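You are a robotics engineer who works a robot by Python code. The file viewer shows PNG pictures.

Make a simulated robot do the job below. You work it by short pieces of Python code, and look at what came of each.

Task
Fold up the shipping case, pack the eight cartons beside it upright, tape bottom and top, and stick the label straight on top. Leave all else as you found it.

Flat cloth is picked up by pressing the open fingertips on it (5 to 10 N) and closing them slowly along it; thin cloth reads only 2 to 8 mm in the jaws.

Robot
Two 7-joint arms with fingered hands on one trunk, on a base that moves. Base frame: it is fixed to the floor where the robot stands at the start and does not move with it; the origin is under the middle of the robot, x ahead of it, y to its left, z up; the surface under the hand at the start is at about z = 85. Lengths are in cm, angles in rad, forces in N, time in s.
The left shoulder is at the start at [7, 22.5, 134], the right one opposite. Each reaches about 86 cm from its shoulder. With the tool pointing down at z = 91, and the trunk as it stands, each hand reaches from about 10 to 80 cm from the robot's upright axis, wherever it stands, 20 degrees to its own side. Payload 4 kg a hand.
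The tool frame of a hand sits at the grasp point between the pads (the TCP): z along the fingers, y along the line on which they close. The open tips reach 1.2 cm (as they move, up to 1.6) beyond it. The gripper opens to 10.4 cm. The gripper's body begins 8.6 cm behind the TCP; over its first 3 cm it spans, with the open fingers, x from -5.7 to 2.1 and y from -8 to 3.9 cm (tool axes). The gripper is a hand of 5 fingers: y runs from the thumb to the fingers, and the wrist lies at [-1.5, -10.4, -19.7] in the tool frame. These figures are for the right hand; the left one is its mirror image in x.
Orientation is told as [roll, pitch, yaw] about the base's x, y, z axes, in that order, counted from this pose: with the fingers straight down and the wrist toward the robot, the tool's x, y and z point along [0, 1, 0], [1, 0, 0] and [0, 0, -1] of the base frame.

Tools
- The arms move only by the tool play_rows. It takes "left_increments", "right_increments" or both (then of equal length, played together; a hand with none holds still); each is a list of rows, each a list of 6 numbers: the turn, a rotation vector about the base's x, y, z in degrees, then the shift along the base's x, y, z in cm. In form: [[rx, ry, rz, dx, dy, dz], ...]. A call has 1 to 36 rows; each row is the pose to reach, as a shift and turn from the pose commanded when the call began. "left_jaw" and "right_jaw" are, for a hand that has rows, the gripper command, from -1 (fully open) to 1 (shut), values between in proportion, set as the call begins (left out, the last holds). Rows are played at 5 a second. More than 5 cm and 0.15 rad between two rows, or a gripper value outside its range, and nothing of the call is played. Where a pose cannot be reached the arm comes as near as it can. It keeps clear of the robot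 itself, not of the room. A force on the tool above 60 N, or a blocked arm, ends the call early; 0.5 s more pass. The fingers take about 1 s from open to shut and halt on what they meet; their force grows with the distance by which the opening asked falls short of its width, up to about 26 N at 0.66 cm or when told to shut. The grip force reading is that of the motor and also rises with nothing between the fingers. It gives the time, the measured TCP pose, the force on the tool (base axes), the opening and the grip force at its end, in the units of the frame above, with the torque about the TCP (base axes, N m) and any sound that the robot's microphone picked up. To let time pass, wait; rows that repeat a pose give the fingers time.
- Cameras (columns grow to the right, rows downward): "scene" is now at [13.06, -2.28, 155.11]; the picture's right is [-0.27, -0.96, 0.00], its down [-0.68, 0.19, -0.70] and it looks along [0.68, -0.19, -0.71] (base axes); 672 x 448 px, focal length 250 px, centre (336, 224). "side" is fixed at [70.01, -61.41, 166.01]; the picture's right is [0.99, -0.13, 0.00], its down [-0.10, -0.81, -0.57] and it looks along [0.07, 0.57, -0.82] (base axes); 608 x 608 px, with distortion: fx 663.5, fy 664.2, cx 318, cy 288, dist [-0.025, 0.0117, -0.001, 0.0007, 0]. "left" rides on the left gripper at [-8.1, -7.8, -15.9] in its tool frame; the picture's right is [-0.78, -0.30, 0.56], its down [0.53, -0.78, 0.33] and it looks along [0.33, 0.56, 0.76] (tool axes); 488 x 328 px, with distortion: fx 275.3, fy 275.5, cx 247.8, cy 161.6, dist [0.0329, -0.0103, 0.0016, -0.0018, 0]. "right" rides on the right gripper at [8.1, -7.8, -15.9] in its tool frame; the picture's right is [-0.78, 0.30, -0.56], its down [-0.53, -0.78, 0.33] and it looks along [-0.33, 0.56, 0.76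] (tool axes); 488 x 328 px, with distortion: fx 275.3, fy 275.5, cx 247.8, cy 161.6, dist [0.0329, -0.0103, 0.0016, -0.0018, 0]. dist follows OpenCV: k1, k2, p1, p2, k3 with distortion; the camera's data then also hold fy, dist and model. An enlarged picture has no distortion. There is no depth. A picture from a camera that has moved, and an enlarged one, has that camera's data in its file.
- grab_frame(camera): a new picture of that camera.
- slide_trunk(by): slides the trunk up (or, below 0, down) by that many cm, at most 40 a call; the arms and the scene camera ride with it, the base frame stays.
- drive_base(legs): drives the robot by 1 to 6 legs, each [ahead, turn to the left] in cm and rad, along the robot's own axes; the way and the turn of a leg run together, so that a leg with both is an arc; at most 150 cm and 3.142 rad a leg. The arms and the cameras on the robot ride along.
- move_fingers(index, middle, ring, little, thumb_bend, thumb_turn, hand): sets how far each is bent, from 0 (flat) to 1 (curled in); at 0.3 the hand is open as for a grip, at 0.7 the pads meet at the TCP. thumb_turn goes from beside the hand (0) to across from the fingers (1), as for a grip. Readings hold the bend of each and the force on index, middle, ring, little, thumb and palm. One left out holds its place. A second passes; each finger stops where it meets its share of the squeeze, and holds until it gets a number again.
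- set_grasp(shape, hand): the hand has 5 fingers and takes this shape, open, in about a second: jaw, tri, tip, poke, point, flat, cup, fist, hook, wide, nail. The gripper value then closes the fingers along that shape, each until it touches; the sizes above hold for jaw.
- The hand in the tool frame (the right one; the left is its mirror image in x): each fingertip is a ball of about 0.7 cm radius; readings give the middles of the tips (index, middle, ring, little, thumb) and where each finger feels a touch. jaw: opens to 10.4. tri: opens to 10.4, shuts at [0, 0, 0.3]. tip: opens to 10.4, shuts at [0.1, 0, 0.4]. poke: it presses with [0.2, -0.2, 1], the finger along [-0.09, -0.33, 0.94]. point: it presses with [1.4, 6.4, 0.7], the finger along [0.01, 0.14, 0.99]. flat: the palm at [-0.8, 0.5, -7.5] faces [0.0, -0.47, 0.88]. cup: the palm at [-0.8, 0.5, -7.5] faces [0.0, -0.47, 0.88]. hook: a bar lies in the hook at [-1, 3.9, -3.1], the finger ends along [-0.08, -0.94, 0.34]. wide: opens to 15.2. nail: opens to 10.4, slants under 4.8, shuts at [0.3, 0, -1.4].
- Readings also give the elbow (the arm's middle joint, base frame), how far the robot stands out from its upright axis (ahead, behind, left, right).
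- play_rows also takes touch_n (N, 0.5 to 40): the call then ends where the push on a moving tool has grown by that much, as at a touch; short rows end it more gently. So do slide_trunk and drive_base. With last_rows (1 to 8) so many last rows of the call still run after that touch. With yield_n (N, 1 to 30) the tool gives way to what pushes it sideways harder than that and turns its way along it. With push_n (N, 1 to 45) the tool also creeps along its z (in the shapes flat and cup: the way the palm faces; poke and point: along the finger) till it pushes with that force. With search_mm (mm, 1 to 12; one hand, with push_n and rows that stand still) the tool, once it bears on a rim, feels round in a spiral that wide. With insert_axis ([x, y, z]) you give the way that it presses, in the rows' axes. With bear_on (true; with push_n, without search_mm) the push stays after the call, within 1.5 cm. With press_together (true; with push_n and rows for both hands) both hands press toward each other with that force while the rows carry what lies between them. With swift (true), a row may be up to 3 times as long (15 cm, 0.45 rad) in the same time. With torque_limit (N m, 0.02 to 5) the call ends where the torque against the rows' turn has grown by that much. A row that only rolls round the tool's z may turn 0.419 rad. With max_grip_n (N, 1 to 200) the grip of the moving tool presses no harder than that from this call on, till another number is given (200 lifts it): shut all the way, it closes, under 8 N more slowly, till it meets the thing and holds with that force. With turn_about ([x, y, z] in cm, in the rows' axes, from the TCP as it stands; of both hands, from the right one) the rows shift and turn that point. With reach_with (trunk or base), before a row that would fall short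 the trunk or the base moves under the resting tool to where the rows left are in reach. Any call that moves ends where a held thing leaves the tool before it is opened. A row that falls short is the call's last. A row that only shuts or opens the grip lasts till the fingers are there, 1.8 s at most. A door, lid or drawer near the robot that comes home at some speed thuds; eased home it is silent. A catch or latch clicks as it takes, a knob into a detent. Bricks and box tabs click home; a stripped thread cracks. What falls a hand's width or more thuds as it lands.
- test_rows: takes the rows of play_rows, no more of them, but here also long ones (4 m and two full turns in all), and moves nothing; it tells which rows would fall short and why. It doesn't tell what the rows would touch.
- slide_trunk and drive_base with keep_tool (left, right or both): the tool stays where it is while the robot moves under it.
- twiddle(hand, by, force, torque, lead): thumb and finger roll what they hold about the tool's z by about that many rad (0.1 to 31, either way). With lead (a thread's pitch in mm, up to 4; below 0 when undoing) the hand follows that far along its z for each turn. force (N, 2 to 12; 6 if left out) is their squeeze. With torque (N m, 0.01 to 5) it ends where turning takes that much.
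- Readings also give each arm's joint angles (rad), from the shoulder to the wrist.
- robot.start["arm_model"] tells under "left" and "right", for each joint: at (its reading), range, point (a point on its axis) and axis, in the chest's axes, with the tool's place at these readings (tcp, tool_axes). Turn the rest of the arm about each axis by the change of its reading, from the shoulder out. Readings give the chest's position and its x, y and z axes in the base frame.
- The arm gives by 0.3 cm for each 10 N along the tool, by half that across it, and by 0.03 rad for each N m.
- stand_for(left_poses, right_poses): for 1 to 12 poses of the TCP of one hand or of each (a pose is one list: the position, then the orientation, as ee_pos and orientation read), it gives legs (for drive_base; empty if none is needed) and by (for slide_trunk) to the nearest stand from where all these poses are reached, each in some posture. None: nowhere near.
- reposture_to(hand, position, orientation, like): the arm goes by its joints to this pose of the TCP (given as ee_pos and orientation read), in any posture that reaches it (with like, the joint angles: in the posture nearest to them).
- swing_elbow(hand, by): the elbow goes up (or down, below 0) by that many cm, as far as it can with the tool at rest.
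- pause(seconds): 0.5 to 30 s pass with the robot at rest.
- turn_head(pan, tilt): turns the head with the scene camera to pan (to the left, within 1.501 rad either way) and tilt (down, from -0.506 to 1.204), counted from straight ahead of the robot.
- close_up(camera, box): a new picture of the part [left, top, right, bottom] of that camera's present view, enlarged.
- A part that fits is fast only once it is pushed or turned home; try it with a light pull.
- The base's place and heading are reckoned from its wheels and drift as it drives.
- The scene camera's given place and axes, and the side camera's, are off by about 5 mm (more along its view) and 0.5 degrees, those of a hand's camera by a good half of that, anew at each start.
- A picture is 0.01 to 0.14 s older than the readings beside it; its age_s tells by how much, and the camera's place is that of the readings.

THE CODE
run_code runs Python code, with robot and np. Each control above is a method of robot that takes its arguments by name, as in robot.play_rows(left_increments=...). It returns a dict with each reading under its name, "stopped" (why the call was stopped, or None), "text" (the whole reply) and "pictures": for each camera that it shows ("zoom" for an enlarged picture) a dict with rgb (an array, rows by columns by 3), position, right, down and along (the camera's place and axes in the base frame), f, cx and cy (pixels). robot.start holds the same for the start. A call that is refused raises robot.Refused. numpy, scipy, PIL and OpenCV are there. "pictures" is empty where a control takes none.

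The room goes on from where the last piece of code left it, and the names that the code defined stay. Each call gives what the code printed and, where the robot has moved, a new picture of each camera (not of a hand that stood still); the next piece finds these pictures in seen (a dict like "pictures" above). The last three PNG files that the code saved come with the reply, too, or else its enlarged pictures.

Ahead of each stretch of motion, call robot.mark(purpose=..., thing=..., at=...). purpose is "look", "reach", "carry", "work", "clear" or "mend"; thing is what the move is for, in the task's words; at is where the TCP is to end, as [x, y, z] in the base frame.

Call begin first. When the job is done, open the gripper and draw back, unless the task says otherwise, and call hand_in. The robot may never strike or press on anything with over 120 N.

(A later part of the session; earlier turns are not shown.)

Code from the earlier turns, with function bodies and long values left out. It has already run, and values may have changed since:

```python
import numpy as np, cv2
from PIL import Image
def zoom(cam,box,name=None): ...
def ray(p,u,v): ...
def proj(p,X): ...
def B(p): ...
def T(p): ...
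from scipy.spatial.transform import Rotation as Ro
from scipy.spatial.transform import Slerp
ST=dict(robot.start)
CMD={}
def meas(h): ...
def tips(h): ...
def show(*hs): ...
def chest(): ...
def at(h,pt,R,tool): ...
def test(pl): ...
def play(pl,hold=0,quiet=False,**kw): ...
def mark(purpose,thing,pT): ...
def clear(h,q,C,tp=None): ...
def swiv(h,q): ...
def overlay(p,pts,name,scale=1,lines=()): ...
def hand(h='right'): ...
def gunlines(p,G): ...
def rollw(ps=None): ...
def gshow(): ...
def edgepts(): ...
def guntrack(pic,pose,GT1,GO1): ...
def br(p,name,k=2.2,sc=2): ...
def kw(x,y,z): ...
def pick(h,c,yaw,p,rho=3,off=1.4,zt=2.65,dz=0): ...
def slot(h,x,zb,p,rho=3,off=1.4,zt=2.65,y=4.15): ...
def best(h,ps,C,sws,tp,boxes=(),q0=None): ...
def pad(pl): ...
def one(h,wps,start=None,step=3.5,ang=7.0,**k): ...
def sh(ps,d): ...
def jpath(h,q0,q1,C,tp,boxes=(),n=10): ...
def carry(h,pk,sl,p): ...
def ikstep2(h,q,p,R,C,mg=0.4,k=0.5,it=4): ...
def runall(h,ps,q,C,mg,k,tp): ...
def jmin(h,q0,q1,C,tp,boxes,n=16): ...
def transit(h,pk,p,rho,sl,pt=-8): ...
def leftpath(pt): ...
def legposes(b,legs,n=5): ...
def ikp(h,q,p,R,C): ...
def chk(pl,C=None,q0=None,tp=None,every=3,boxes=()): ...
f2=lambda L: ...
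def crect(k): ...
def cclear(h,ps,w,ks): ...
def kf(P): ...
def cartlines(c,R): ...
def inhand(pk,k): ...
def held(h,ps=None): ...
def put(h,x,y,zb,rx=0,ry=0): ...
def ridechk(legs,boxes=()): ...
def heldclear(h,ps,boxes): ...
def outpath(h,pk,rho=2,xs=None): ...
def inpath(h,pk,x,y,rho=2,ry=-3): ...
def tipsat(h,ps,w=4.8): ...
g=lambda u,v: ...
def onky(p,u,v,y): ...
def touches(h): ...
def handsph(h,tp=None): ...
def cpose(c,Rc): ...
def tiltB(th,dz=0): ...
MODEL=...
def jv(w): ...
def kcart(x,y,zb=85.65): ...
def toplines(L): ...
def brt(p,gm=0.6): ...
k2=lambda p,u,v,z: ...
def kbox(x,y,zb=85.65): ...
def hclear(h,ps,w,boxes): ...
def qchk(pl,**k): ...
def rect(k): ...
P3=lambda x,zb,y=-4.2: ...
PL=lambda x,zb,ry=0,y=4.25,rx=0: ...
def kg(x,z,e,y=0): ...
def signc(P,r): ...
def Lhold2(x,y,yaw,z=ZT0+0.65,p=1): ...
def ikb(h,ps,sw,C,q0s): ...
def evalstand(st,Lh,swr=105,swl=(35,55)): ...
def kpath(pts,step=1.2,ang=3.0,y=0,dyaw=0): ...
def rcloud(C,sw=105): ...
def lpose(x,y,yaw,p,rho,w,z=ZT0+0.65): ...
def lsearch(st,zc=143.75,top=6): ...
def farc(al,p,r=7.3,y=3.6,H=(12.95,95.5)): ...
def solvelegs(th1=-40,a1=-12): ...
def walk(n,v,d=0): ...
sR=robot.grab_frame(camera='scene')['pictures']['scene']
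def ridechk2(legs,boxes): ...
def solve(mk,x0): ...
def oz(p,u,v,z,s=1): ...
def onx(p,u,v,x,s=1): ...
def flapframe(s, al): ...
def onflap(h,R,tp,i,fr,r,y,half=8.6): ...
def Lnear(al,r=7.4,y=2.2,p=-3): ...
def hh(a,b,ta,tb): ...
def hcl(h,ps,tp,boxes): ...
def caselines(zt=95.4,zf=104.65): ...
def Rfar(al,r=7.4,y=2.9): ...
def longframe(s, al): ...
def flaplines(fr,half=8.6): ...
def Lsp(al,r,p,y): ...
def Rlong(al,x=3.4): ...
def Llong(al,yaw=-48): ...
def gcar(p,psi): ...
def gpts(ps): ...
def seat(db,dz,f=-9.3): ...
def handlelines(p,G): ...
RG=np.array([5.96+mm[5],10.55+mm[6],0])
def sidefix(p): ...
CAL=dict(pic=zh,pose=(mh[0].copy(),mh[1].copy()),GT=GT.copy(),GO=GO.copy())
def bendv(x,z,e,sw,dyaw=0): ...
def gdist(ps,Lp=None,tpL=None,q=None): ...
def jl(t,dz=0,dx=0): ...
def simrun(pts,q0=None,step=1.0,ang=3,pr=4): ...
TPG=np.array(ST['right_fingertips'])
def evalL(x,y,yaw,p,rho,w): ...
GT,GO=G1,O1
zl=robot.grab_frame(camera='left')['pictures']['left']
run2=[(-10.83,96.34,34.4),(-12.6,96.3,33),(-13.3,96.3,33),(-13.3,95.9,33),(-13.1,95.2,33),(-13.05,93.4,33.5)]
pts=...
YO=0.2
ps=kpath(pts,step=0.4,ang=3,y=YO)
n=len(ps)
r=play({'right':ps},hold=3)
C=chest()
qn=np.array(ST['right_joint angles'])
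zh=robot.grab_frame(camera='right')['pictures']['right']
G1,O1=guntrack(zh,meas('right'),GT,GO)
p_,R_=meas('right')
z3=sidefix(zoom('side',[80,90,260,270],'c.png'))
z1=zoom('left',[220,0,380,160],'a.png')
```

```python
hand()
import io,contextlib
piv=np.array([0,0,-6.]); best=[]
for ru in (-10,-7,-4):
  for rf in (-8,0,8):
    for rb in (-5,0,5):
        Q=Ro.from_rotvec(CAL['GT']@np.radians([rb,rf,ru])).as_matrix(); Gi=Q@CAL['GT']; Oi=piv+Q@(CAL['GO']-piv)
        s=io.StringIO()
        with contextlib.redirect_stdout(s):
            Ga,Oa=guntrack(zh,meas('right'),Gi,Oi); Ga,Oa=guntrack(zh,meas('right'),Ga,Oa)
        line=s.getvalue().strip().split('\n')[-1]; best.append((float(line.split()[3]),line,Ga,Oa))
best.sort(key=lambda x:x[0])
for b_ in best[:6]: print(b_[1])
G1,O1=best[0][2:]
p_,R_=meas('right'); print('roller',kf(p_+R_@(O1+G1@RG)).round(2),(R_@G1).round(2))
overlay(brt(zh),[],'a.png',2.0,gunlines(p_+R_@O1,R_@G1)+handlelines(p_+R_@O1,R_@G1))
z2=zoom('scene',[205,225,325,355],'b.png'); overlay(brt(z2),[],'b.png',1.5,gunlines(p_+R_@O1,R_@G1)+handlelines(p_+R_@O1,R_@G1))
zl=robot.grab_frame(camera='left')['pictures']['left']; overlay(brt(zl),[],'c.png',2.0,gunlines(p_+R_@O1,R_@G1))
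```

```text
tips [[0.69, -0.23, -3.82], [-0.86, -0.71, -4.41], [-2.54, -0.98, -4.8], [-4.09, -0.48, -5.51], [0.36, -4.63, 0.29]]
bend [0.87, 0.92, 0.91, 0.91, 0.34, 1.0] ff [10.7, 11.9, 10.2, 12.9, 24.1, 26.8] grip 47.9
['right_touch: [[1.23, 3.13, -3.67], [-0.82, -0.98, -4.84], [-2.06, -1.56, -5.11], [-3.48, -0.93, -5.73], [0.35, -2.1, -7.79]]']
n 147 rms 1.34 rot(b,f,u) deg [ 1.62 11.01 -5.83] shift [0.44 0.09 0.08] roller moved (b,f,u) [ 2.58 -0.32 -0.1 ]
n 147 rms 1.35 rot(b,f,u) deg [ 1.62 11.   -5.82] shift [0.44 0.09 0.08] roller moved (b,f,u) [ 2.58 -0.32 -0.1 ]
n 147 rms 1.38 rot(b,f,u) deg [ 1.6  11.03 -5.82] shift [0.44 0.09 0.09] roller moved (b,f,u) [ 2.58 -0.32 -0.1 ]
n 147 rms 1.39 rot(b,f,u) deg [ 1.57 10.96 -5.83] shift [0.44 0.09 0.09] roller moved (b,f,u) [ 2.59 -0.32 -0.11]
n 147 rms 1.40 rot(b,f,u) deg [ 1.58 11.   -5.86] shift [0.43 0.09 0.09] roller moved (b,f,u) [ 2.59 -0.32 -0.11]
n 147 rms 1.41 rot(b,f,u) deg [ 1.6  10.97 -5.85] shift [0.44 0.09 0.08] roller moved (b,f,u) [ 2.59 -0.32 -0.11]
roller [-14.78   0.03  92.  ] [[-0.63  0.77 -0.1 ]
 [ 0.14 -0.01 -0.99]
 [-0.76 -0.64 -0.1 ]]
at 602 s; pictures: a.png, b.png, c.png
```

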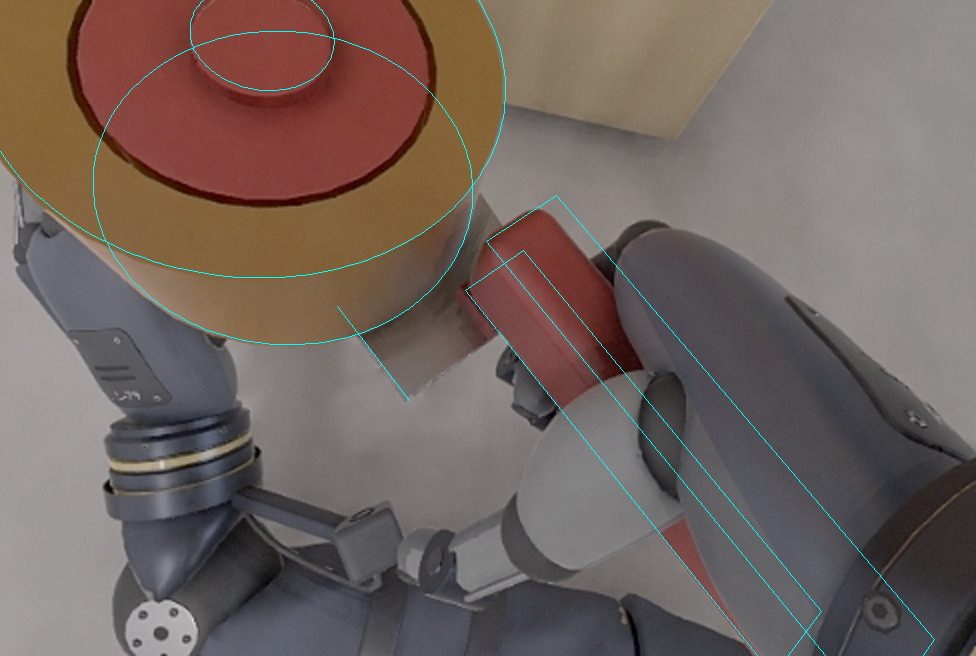

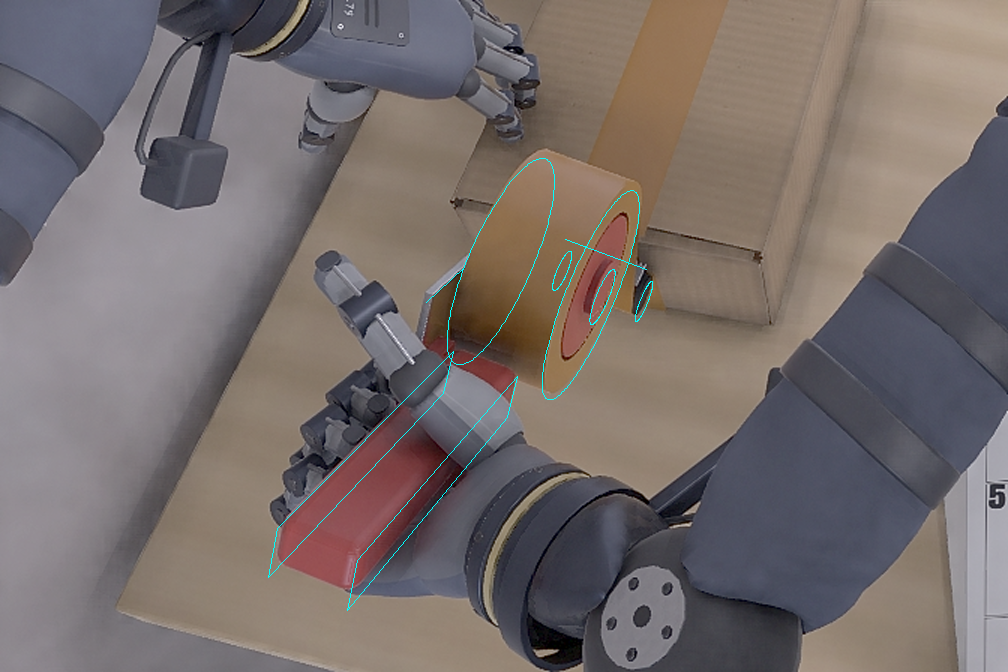

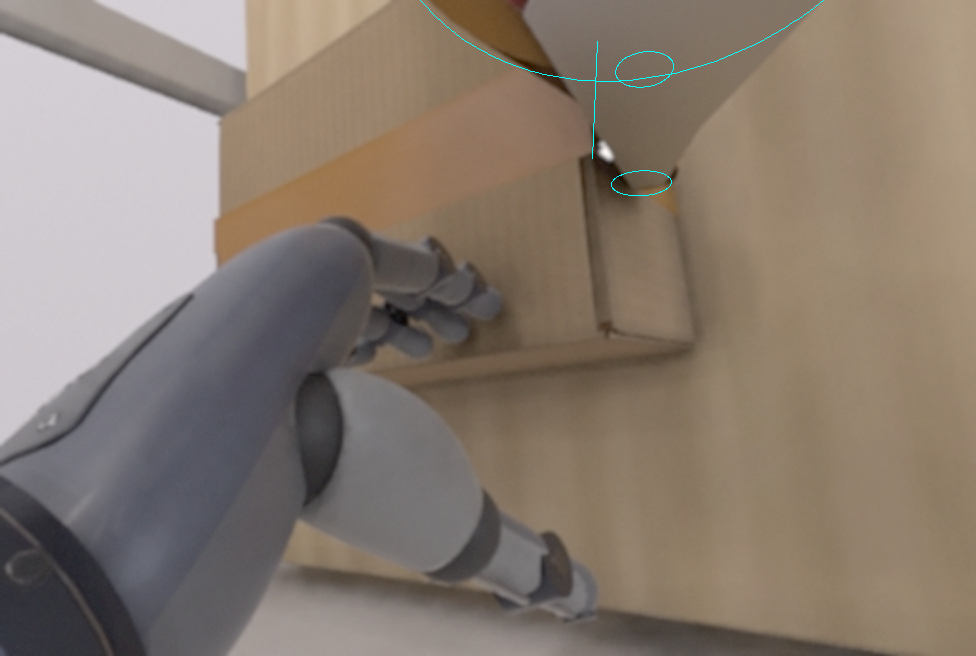

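```python
GT,GO=G1,O1; ROLT=GO+GT@RG; TPG=np.array(ST['right_fingertips']); gshow()
YO=0.15
a=kg(-15.05,93.5,36,YO); a=at('right',kw(-15.05,0.1,93.4),Slerp([0,1],Ro.from_matrix([CMD['right'][1],kg(-15,95,31)[1]]))(0.5).as_matrix(),ROLT)
ps=one('right',[a,kg(-15.0,94.95,31,YO)],step=1.2,ang=3)+kpath([(-15.0,94.95,31),(-14.4,94.95,31),(-13.35,95.2,31)],step=0.4,y=YO)
print(len(ps)); q=chk({'right':ps+kpath([(-13.35,95.2,31),(-13.35,90.3,32),(-13.35,90.3,58)],y=YO)},tp={'right':TPG},every=5); test({'right':ps})
print([gdist(p_) for p_ in (ps[0],ps[-1])])
mark('mend','tape leg on the near wall',ps[-1][0])
r=play({'right':ps},hold=3); gshow(); print(kf(rollw()[0]).round(2)); show('left'); print([l for l in r['text'].split('\n') if 'mean' in l or 'sound' in l]); hand()
zh=robot.grab_frame(camera='right')['pictures']['right']
G1,O1=guntrack(zh,meas('right'),GT,GO); G1,O1=guntrack(zh,meas('right'),G1,O1); p_,R_=meas('right'); print('roller',kf(p_+R_@(O1+G1@RG)).round(2),(R_@G1)[:,1:].T.round(2))
overlay(brt(zh),[],'b.png',1.5,gunlines(p_+R_@O1,R_@G1))
z1=zoom('left',[220,0,380,160],'a.png'); br(z1,'a.png',2.0,2)
```

```text
roller [56.57 31.08 92.  ] e 39.9 u [-0.1  -0.99 -0.1 ] cmd [56.73 31.38 92.  ]
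10
0 r [ 45.  37. 110.] elb [ 62.   1. 123.] [ 0.9  0.2 -2.   2.  -0.5 -1.3 -1.2]
5 r [ 42.  37. 110.] elb [ 62.   4. 124.] [ 1.   0.2 -2.1  2.  -0.4 -1.4 -1.3]
10 r [ 44.  37. 109.] elb [ 62.   3. 124.] [ 1.   0.2 -2.1  2.  -0.4 -1.3 -1.3]
15 r [ 45.  37. 107.] elb [ 63.   1. 124.] [ 0.9  0.3 -2.   1.9 -0.4 -1.2 -1.2]
20 r [ 50.  37. 109.] elb [ 67.  -3. 127.] [ 1.   0.4 -2.   2.  -0.3 -0.9 -1.1]
22 r [ 52.  37. 110.] elb [ 68.  -5. 129.] [ 1.1  0.5 -1.9  2.  -0.2 -0.8 -1.1]
n 23 {'r sign': (2.3, 13, 11), 'r err': (-0.0, 22, 0), 'arms': (3.9, 18, 0)}
TEST: every row is in reach
['gun-case 0.6 hand-case 16.5 gun-L 5.4 hand-L 5.1 xmax 58.0/48.5 ymax 34.1 zmin 91.0', 'gun-case -0.3 hand-case 17.1 gun-L 4.1 hand-L 5.0 xmax 59.2/48.5 ymax 34.0 zmin 94.1']
["right joints allow a turn about the tool's z of: [1.047, -1.92]", 'heard: rip', 'stops so far: 2']
right p [ 43.41  37.02 110.15] rpy [-147.   77.  103.] F [-5.4 -0.4 -4.7] Tq [ 0.2   1.14 -0.29] w 4.64 ff [16.4, 11.3, 9.4, 12.0, 31.3, 28.9] elb [ 62.   2. 123.] q [ 0.92  0.22 -2.01  2.   -0.41 -1.31 -1.37]
roller [57.29 31.02 94.78] e 32.8 u [-0.01 -1.   -0.  ] cmd [58.  31.2 95.2]
[-14.06  -0.03  94.78]
left p [60.62 43.34 97.78] rpy [  8.  13. -63.] F [-0.3 -0.4 12.3] Tq [-0.66 -0.21 -0.03] w 9.08 ff [12.2, 0.2, 0.0, 0.0, 0.0, 0.0] elb [ 26.  47. 122.] q [ 0.78  0.27 -0.93  1.16  1.08 -1.25 -1.23]
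['left_mean force: [-0.44, -0.82, 11.35]', 'right_mean force: [-5.81, 1.11, -3.94]']
tips [[0.7, -0.09, -3.83], [-0.86, -0.79, -4.44], [-2.48, -1.01, -4.93], [-4.06, -0.55, -5.62], [0.39, -4.66, 0.28]]
bend [0.87, 0.92, 0.92, 0.91, 0.33, 1.0] ff [16.4, 11.3, 9.4, 12.0, 31.3, 28.9] grip 54.3
['right_touch: [[1.07, 3.14, -3.69], [-0.83, -0.87, -4.86], [-2.11, -1.45, -5.2], [-3.42, -0.95, -5.79], [0.39, -2.09, -7.77]]']
n 142 rms 1.36 rot(b,f,u) deg [ 0.54 11.63 -7.4 ] shift [ 0.44 -0.05  0.21] roller moved (b,f,u) [ 3.11 -0.6  -0.46]
n 141 rms 1.36 rot(b,f,u) deg [ 0.58 11.67 -7.38] shift [ 0.45 -0.05  0.2 ] roller moved (b,f,u) [ 3.11 -0.59 -0.45]
roller [-14.57   0.22  94.4 ] [[ 0.82  0.01 -0.57]
 [ 0.   -1.   -0.02]]
at 605 s; pictures: scene, right, left, side, b.png, a.png
```

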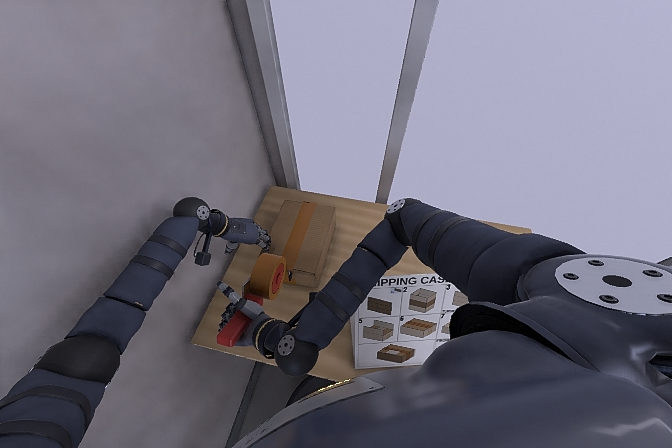

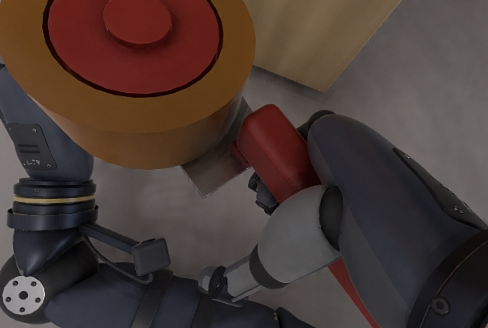

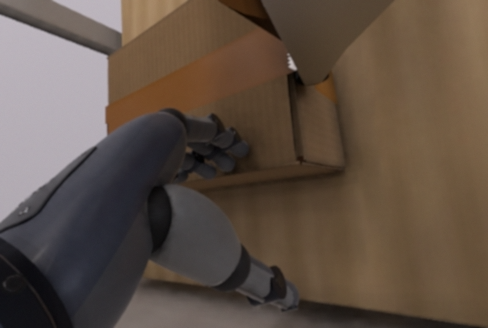

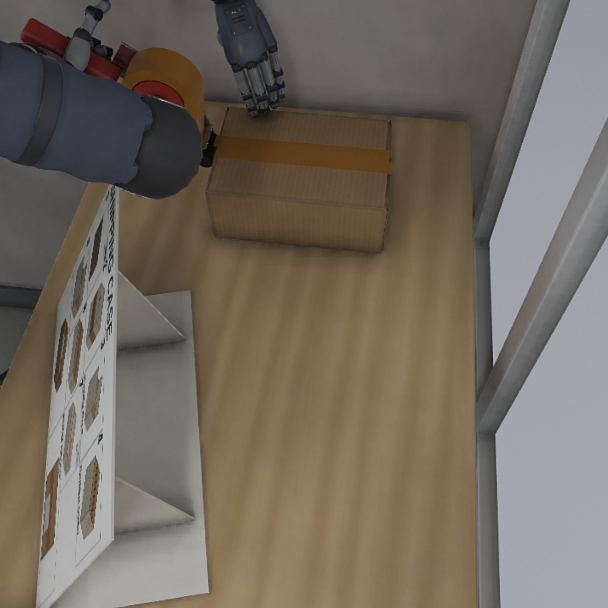

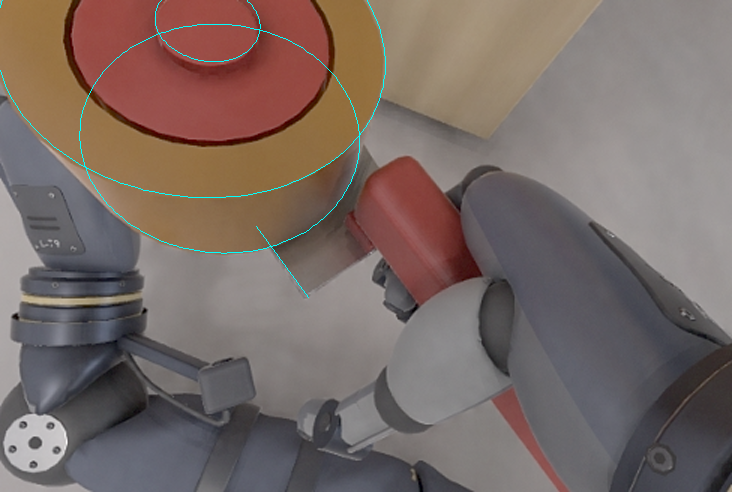

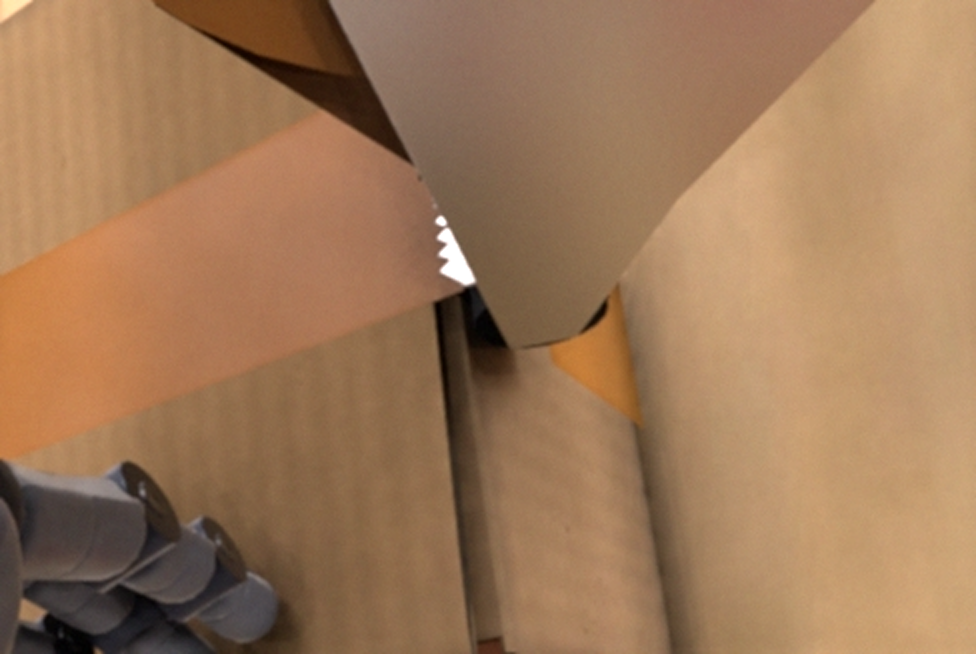

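```python
print('bottom leg top',kf(onx(z1,550,352,kw(-13.3,0,0)[0],2)).round(2),'bottom',kf(onx(z1,643,428,kw(-13.3,0,0)[0],2)).round(2))
ps=kpath([(-13.35,95.2,31),(-13.3,94.5,31),(-13.3,90.8,31.5)],step=0.5,y=YO)
mark('work','tape on the top seam',ps[-1][0])
r=play({'right':ps},hold=3); gshow(); print(kf(rollw()[0]).round(2)); show('left'); print([l for l in r['text'].split('\n') if 'mean' in l or 'sound' in l])
C=chest(); qn=np.array(ST['right_joint angles']); print(swiv('right',qn),clear('right',qn,C,TPG))
zh=robot.grab_frame(camera='right')['pictures']['right']
G1,O1=guntrack(zh,meas('right'),G1,O1); p_,R_=meas('right'); print('roller',kf(p_+R_@(O1+G1@RG)).round(2),(R_@G1)[:,1:].T.round(2))
z1=zoom('left',[250,20,370,140],'a.png'); br(z1,'a.png',2.6,2)
z2=zoom('scene',[260,245,330,305],'b.png'); br(z2,'b.png',1.7,1.5)
```

```text
bottom leg top [-13.3    1.28  89.62] bottom [-13.29   1.45  83.1 ]
["right joints allow a turn about the tool's z of: [0.873, -1.92]", 'heard: rip, snap, rip', 'stops so far: 2']
right p [ 43.54  37.09 105.86] rpy [-146.   77.  105.] F [-5.5 -0.3 -3.8] Tq [ 0.29  1.16 -0.2 ] w 4.61 ff [15.9, 11.4, 9.4, 11.4, 29.1, 28.4] elb [ 61.   1. 122.] q [ 0.86  0.22 -2.04  1.89 -0.49 -1.23 -1.3 ]
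roller [57.36 31.13 90.43] e 33.1 u [-0. -1.  0.] cmd [58.05 31.2  90.8 ]
[-13.99   0.07  90.43]
left p [60.55 43.22 97.81] rpy [  8.  12. -63.] F [ 0.3 -1.8 13.1] Tq [-0.67 -0.23 -0.01] w 9.27 ff [12.2, 0.0, 0.1, 0.0, 0.0, 0.0] elb [ 26.  46. 122.] q [ 0.78  0.27 -0.92  1.16  1.08 -1.25 -1.23]
['left_mean force: [0.04, -1.49, 12.44]', 'right_mean force: [-6.08, 1.32, -3.9]']
71.2241923679748 sign 2.5(11) wall 17.2(31) elb [ 61.   1. 122.]
n 139 rms 1.59 rot(b,f,u) deg [ 0.49 12.07 -7.95] shift [ 0.33 -0.03  0.21] roller moved (b,f,u) [ 3.18 -0.63 -0.53]
roller [-14.59   0.37  89.98] [[ 0.82  0.02 -0.58]
 [ 0.   -1.   -0.02]]
at 608 s; pictures: scene, right, side, a.png, b.png
```

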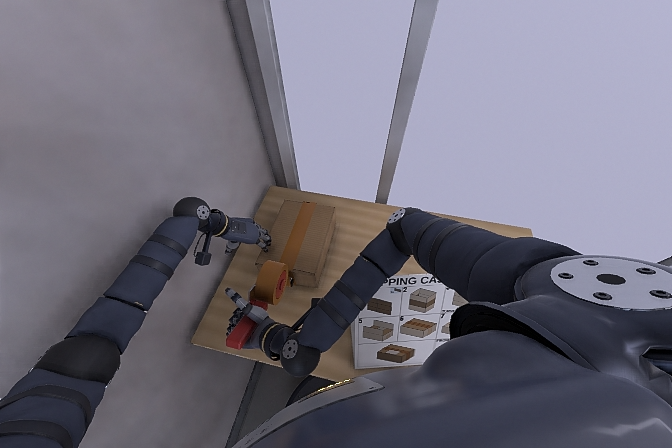

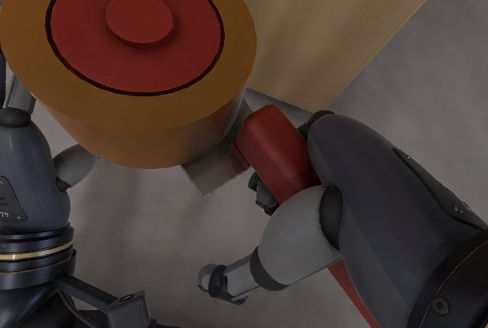

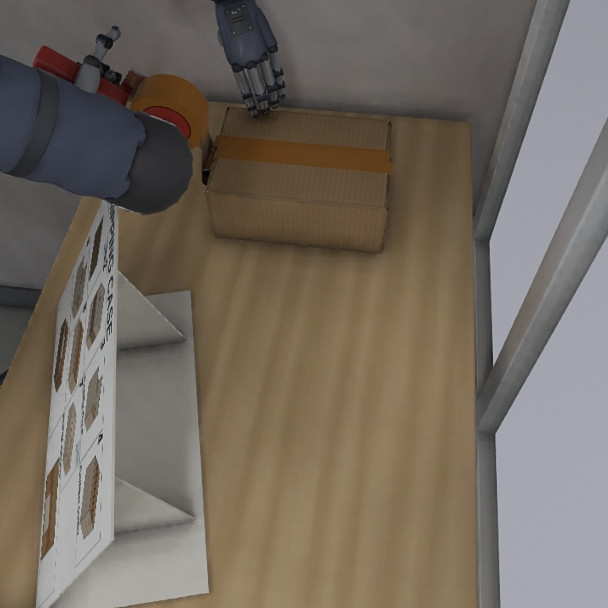

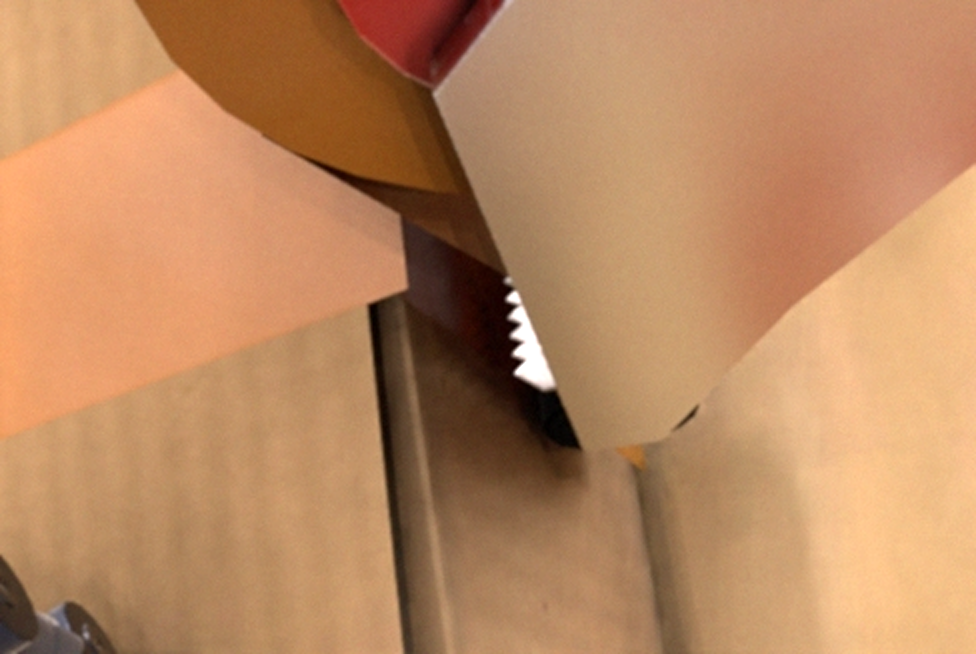

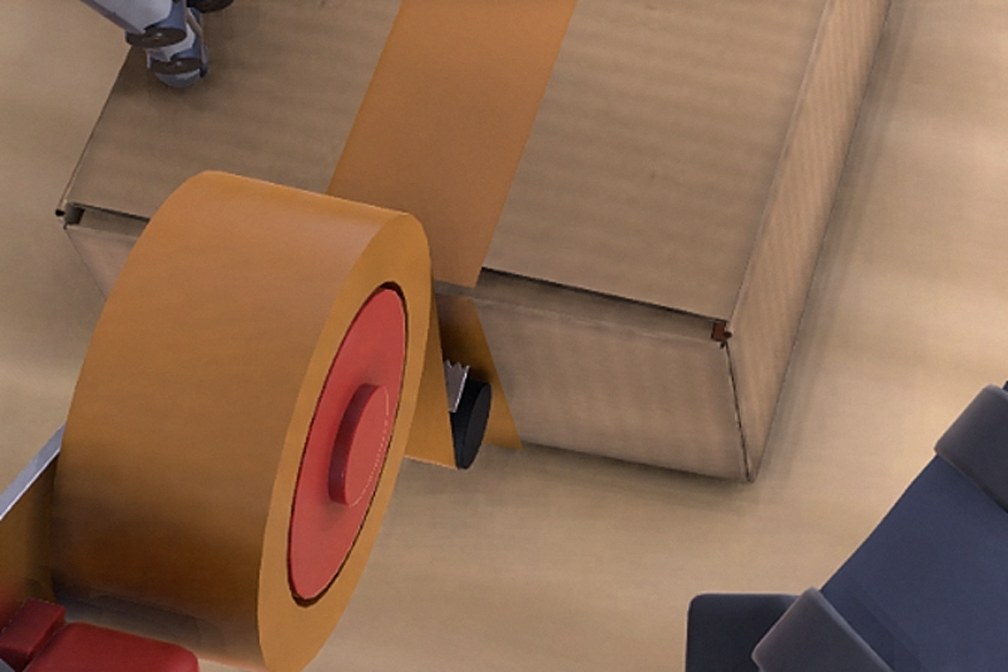

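```python
ps=kpath([(-13.3,90.8,31.5),(-13.3,90.55,45),(-13.6,90.45,54)],step=0.5,ang=3,y=0.0)
print([gdist(p_) for p_ in (ps[3],ps[-1])]); q=chk({'right':ps},tp={'right':TPG},every=0); test({'right':ps})
mark('work','cut the tape',ps[-1][0])
r=play({'right':ps},hold=3); gshow(); print(kf(rollw()[0]).round(2)); show('left'); print([l for l in r['text'].split('\n') if 'mean' in l or 'sound' in l])
zh=robot.grab_frame(camera='right')['pictures']['right']
G1,O1=guntrack(zh,meas('right'),G1,O1); p_,R_=meas('right'); print('roller',kf(p_+R_@(O1+G1@RG)).round(2),(R_@G1)[:,1:].T.round(2))
z1=zoom('left',[250,20,370,140],'a.png'); br(z1,'a.png',2.6,2)
z2=zoom('scene',[260,245,330,305],'b.png'); br(z2,'b.png',1.7,1.5)
```

```text
['gun-case -0.7 hand-case 14.1 gun-L 3.1 hand-L 4.2 xmax 59.7/52.7 ymax 33.9 zmin 89.5', 'gun-case -0.7 hand-case 13.4 gun-L 2.1 hand-L 5.0 xmax 61.8/56.7 ymax 33.9 zmin 89.4']
n 8 {'r sign': (2.8, 0, 11), 'r err': (-0.0, 7, 0), 'arms': (4.2, 4, 0)}
TEST: every row is in reach
["right joints allow a turn about the tool's z of: [2.967, -1.571]", 'heard: snap', 'stops so far: 2']
right p [ 49.94  36.89 109.94] rpy [-96.  62. 152.] F [-3.9 -0.  -3.6] Tq [ 0.24  0.87 -0.11] w 4.62 ff [14.9, 11.4, 8.8, 11.4, 29.2, 29.1] elb [ 67.  -4. 127.] q [ 1.02  0.46 -1.91  2.04 -0.25 -0.88 -1.12]
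roller [56.91 30.89 90.44] e 55.3 u [-0. -1.  0.] cmd [57.75 31.05 90.45]
[-14.44  -0.16  90.44]
left p [60.57 43.18 97.82] rpy [  8.  12. -63.] F [ 0.5 -1.4 12.6] Tq [-0.68 -0.25 -0.01] w 9.26 ff [12.4, 0.0, 0.0, 0.0, 0.1, 0.0] elb [ 26.  46. 122.] q [ 0.78  0.27 -0.92  1.16  1.08 -1.25 -1.23]
['left_mean force: [-0.07, -1.83, 12.15]', 'right_mean force: [-4.59, 1.32, -3.19]']
n 148 rms 1.45 rot(b,f,u) deg [ 0.08 12.45 -7.56] shift [0.48 0.08 0.08] roller moved (b,f,u) [ 3.18 -0.48 -0.82]
roller [-15.11   0.43  90.11] [[ 0.54  0.02 -0.84]
 [-0.01 -1.   -0.03]]
at 610 s; pictures: scene, right, side, a.png, b.png
```

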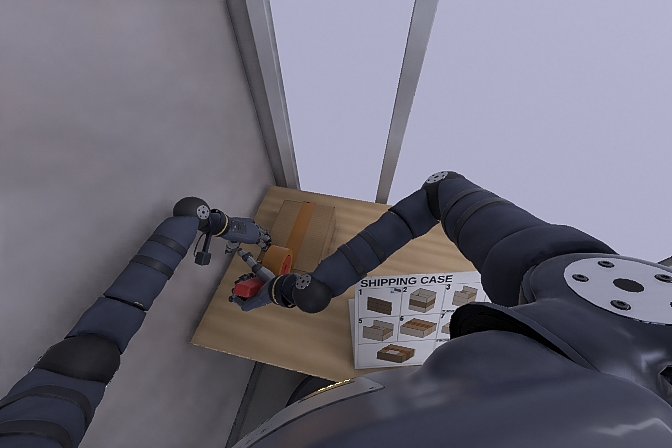

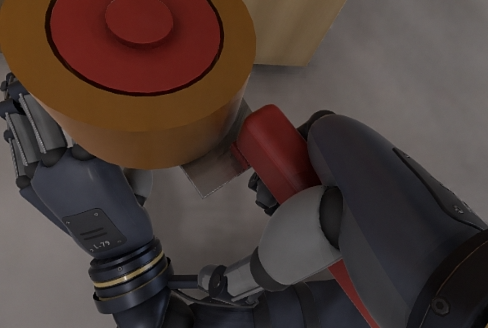

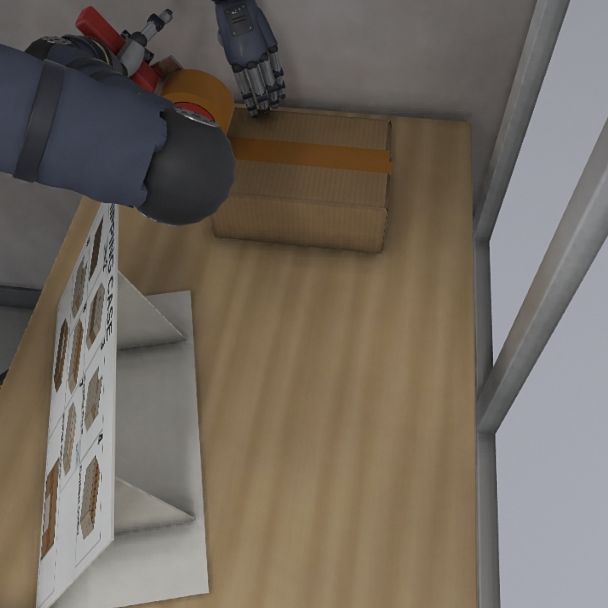

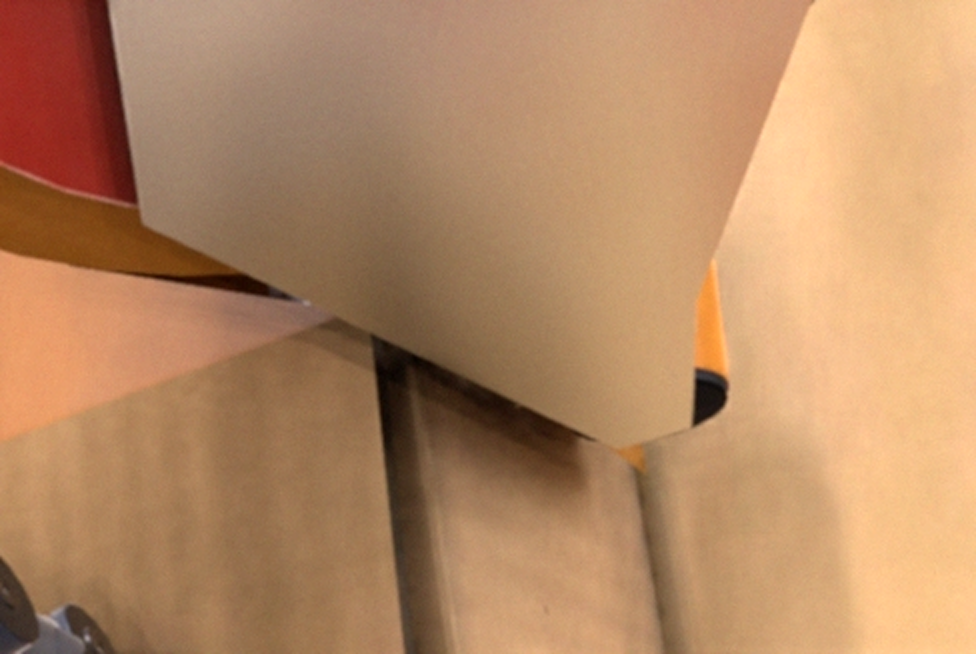

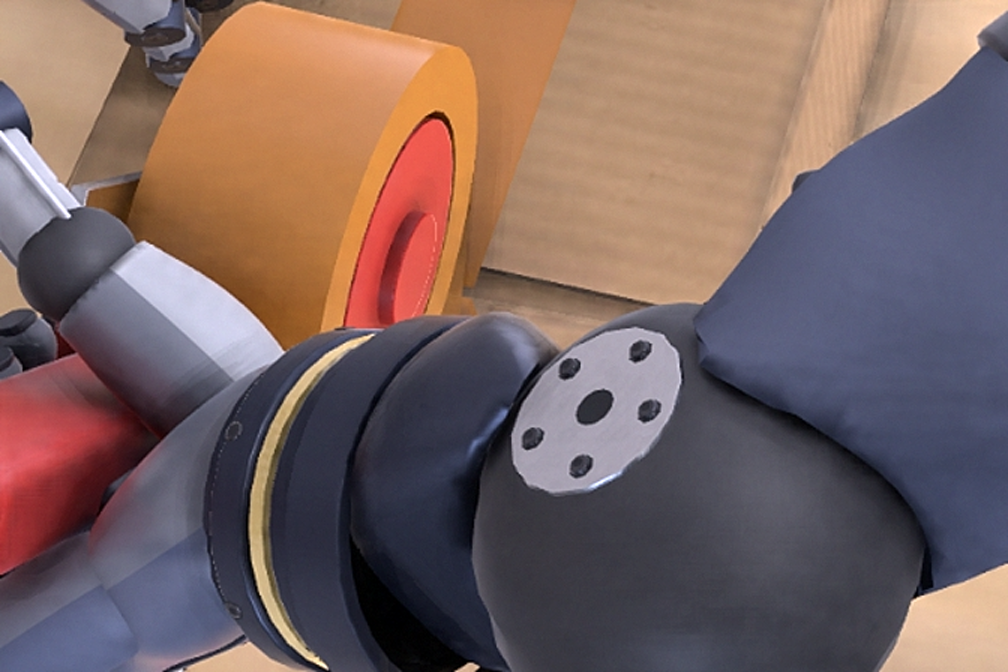

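```python
pics={}
def scanv(k,v,d=0):
    if isinstance(v,dict) and 'rgb' in v and 'position' in v: pics[k]=v
    elif isinstance(v,dict) and d<3:
        for a,b_ in list(v.items()): scanv(k+'.'+str(a),b_,d+1)
    elif isinstance(v,(list,tuple)) and d<3 and len(v)<30:
        for a,b_ in enumerate(v): scanv(k+'.'+str(a),b_,d+1)
for k,v in list(globals().items()):
    if k not in('pics',) and not k.startswith('_'): scanv(k,v)
scanv('start',robot.start)
for k,v in pics.items():
    c=B(np.array([44,-43,91.]))-np.array(v['position']); 
    if c@np.array(v['along'])>0:
        uv=proj(v,[B(np.array([44,-43,91.]))])[0]; h_,w_=v['rgb'].shape[:2]
        if 0<uv[0]<w_ and 0<uv[1]<h_: print(k,v['rgb'].shape,T(np.array(v['position'])).round(0),round(v['f']),uv.round(0))
p0=robot.start['pictures']['scene']; br(p0,'a.png',1.2,2)
```

```text
seen.scene (448, 672, 3) [ 31.   9. 163.] 250 [561. 396.]
S0.scene (448, 672, 3) [ 13.   1. 155.] 250 [493. 306.]
sc (448, 672, 3) [ 13.   1. 155.] 250 [493. 306.]
zS (448, 672, 3) [ 13.   1. 155.] 701 [668. 338.]
ST.pictures.scene (448, 672, 3) [ 13.   1. 155.] 250 [493. 306.]
p0 (448, 672, 3) [ 13.   1. 155.] 250 [493. 306.]
p0_ (448, 672, 3) [ 13.   1. 155.] 250 [493. 306.]
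sR (448, 672, 3) [ 37. -11. 166.] 250 [377. 382.]
start.pictures.scene (448, 672, 3) [ 13.   1. 155.] 250 [493. 306.]
at 610 s; pictures: a.png
```

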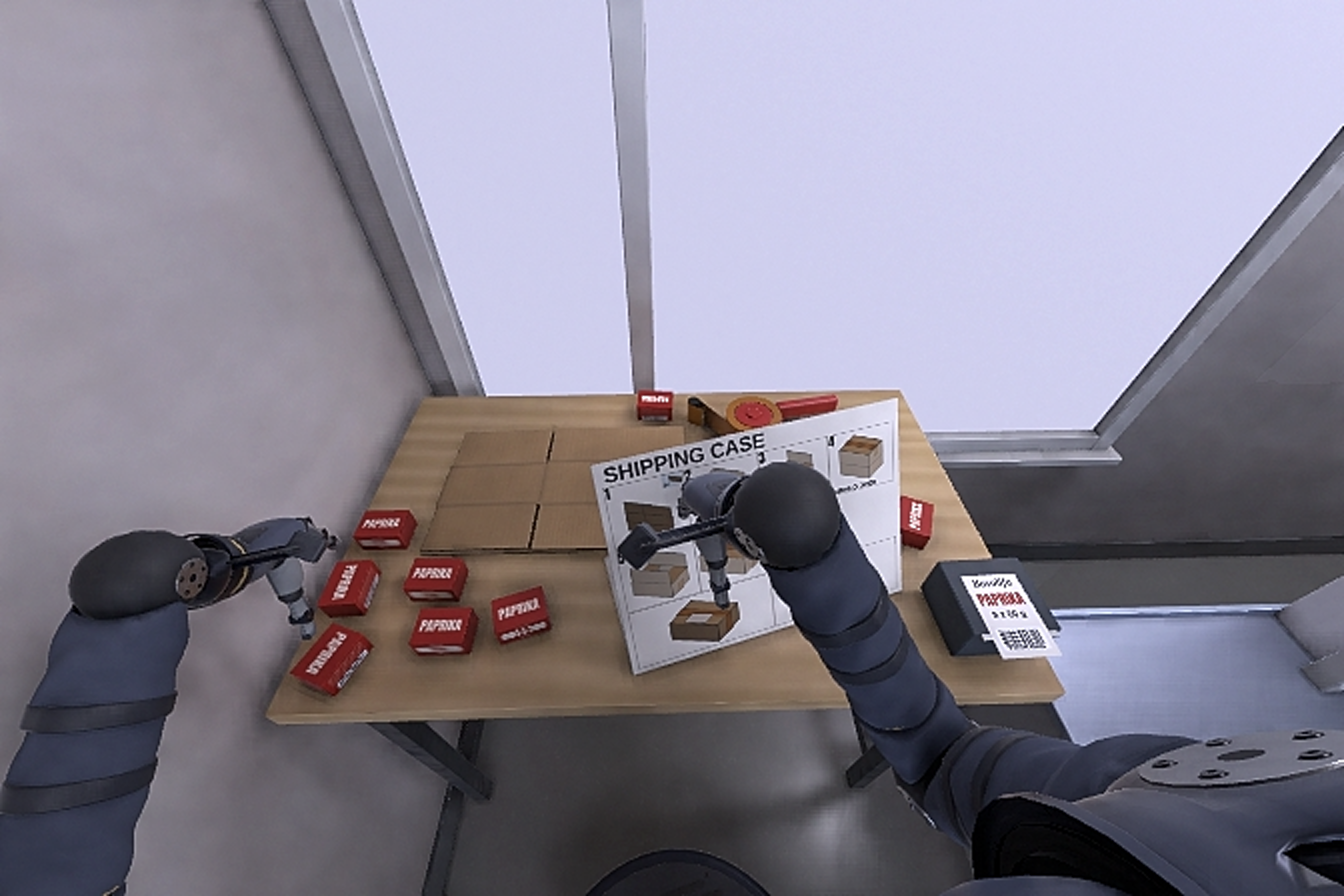

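```python
def crop(p,box,name,s=8,k=1.3):
    l,t,r_,b_=box; im=p['rgb'][t:b_,l:r_]; im=cv2.resize(np.clip(im*k,0,255).astype(np.uint8),None,fx=s,fy=s,interpolation=cv2.INTER_CUBIC); Image.fromarray(im).save(name)
crop(p0,(450,265,550,345),'a.png',10,1.0)
br(sR,'b.png',1.2,2)
crop(sR,(330,330,430,430),'c.png',9,1.0)
```

```text
at 610 s; pictures: a.png, b.png, c.png
```

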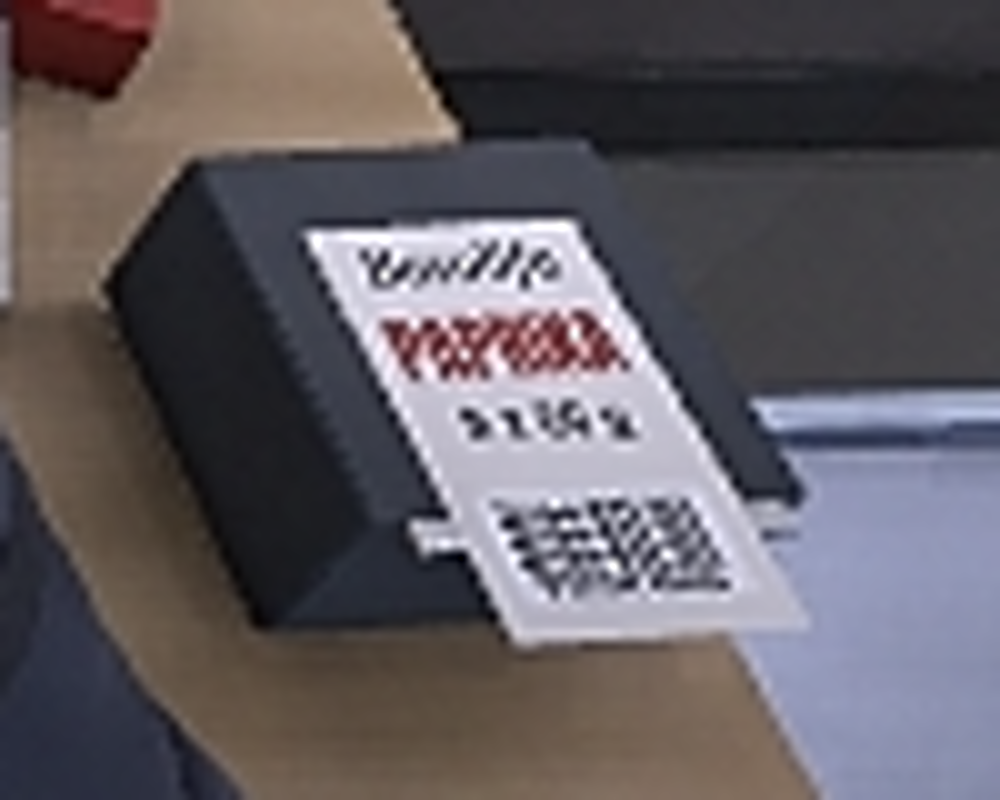

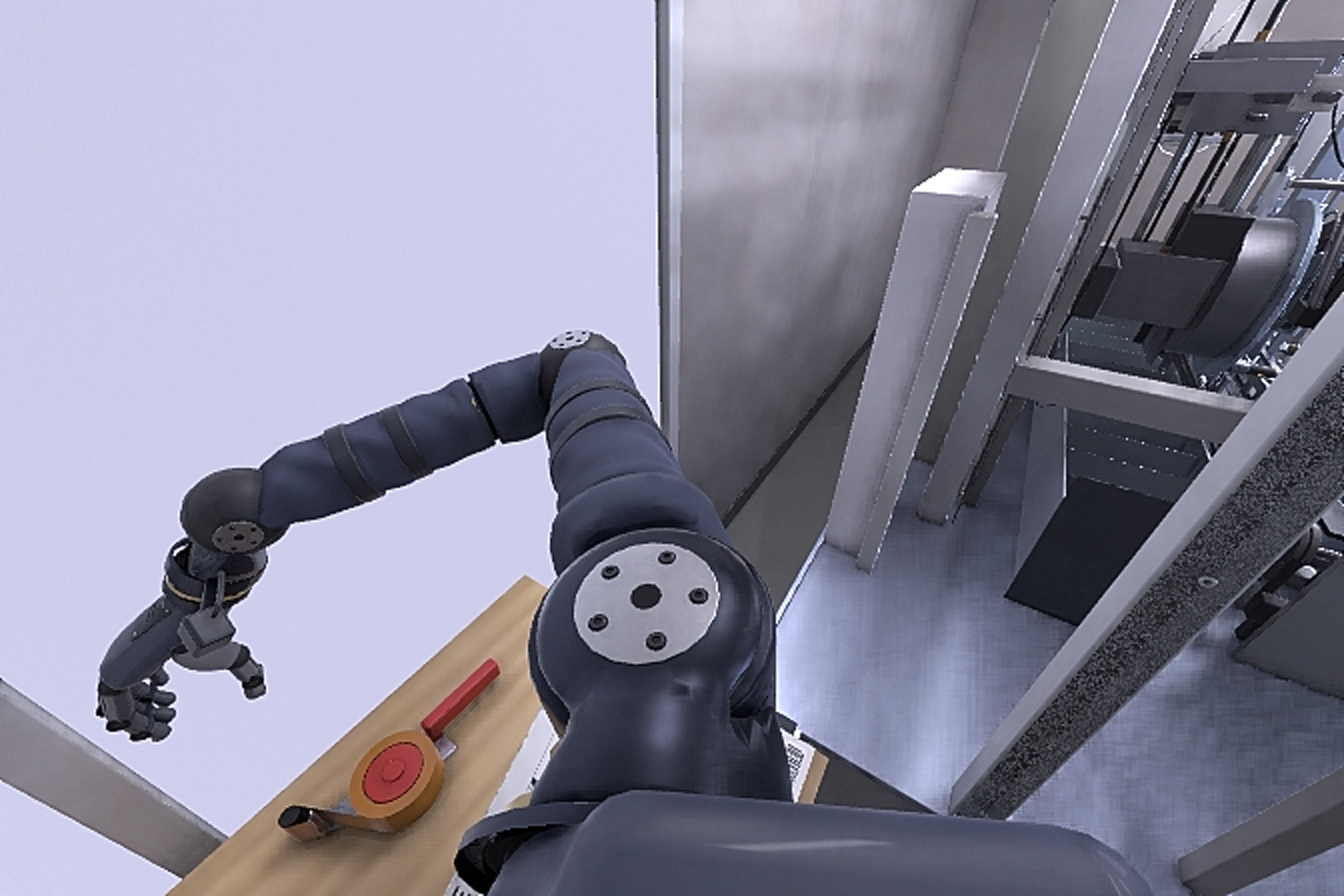

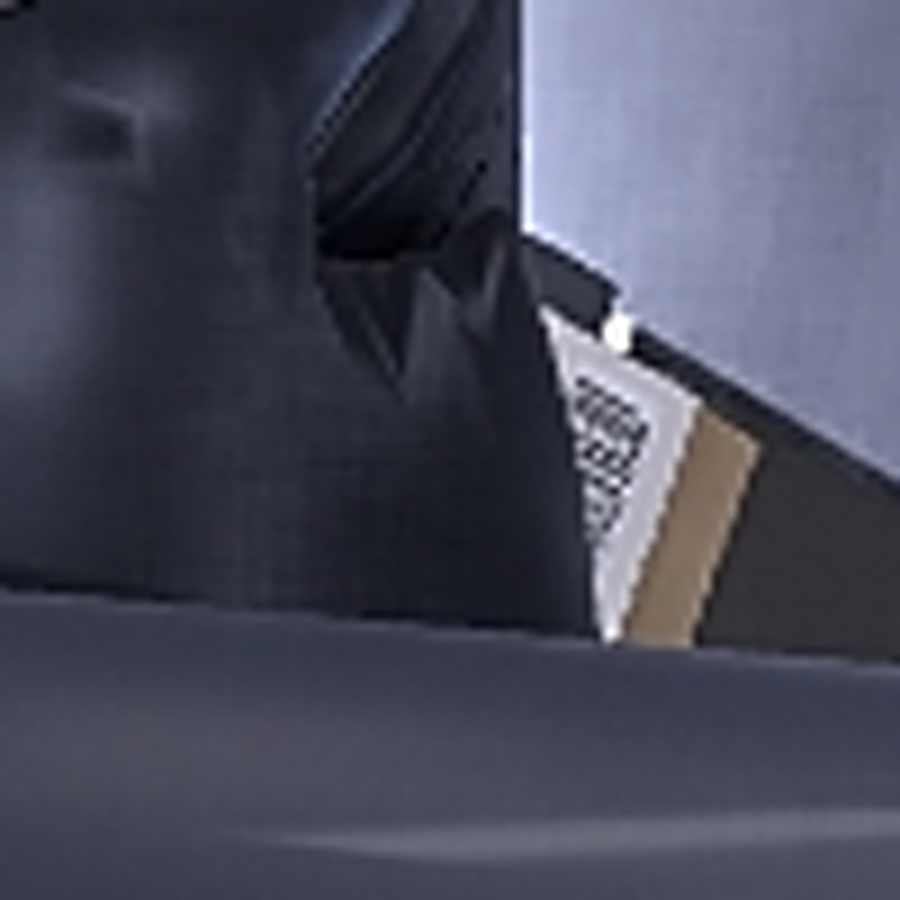

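```python
def c0(u,v): return (450+u/10-0.45,265+v/10-0.45)
def onzT(p,u,v,z):
    o,d=ray(p,u,v); o,d=T(o),T(d); return o+d*(z-o[2])/d[2]
bl=[onzT(p0,*c0(u,v),85) for u,v in((105,295),(265,630))]; print('bottom',np.round(bl,1))
for z in (90,91,92,93):
    tp_=[onzT(p0,*c0(u,v),z) for u,v in((195,160),(370,515),(805,495),(585,140))]
    lb=np.array([onzT(p0,*c0(u,v),z+0.1) for u,v in((303,230),(578,220),(810,628),(515,642))])
    print(z,'top',np.round(tp_,1)[:,:2].tolist(),'label',lb.round(1)[:,:2].tolist(),np.linalg.norm(lb-np.roll(lb,1,0),axis=1).round(2))
print('bar',[onzT(p0,*c0(u,v),92).round(1) for u,v in((410,520),(425,555),(800,535))])
print('table corner',onzT(p0,1065/2,698/2,85).round(1))
print('sR label corner',onzT(sR,330+700/9-.45,330+403/9-.45,92).round(1),'table corner',onzT(sR,330+760/9-.45,330+440/9-.45,85).round(1))
```

```text
bottom [[ 51.  -38.6  85. ]
 [ 40.6 -39.2  85. ]]
90 top [[52.6, -40.2], [41.6, -40.4], [41.8, -52.4], [52.9, -52.2]] label [[50.1, -42.3], [50.2, -50.5], [38.2, -50.4], [38.1, -42.6]] [12.    8.2  11.95  7.83]
91 top [[52.0, -39.6], [41.2, -39.8], [41.3, -51.6], [52.3, -51.4]] label [[49.5, -41.7], [49.6, -49.8], [37.8, -49.6], [37.7, -41.9]] [11.81  8.08 11.77  7.71]
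92 top [[51.4, -38.9], [40.7, -39.2], [40.9, -50.8], [51.7, -50.6]] label [[49.0, -41.0], [49.0, -49.0], [37.4, -48.8], [37.3, -41.2]] [11.63  7.95 11.58  7.59]
93 top [[50.8, -38.3], [40.3, -38.5], [40.5, -50.0], [51.1, -49.8]] label [[48.4, -40.3], [48.5, -48.2], [37.1, -48.0], [37.0, -40.6]] [11.44  7.82 11.4   7.47]
bar [array([ 40.6, -40.1,  92. ]), array([ 39.6, -40.1,  92. ]), array([ 39.8, -50. ,  92. ])]
table corner [ 34.6 -51.6  85. ]
sR label corner [ 37.7 -48.8  92. ] table corner [ 35.7 -52.3  85. ]
at 610 s; pictures: none, as the robot has not moved
```

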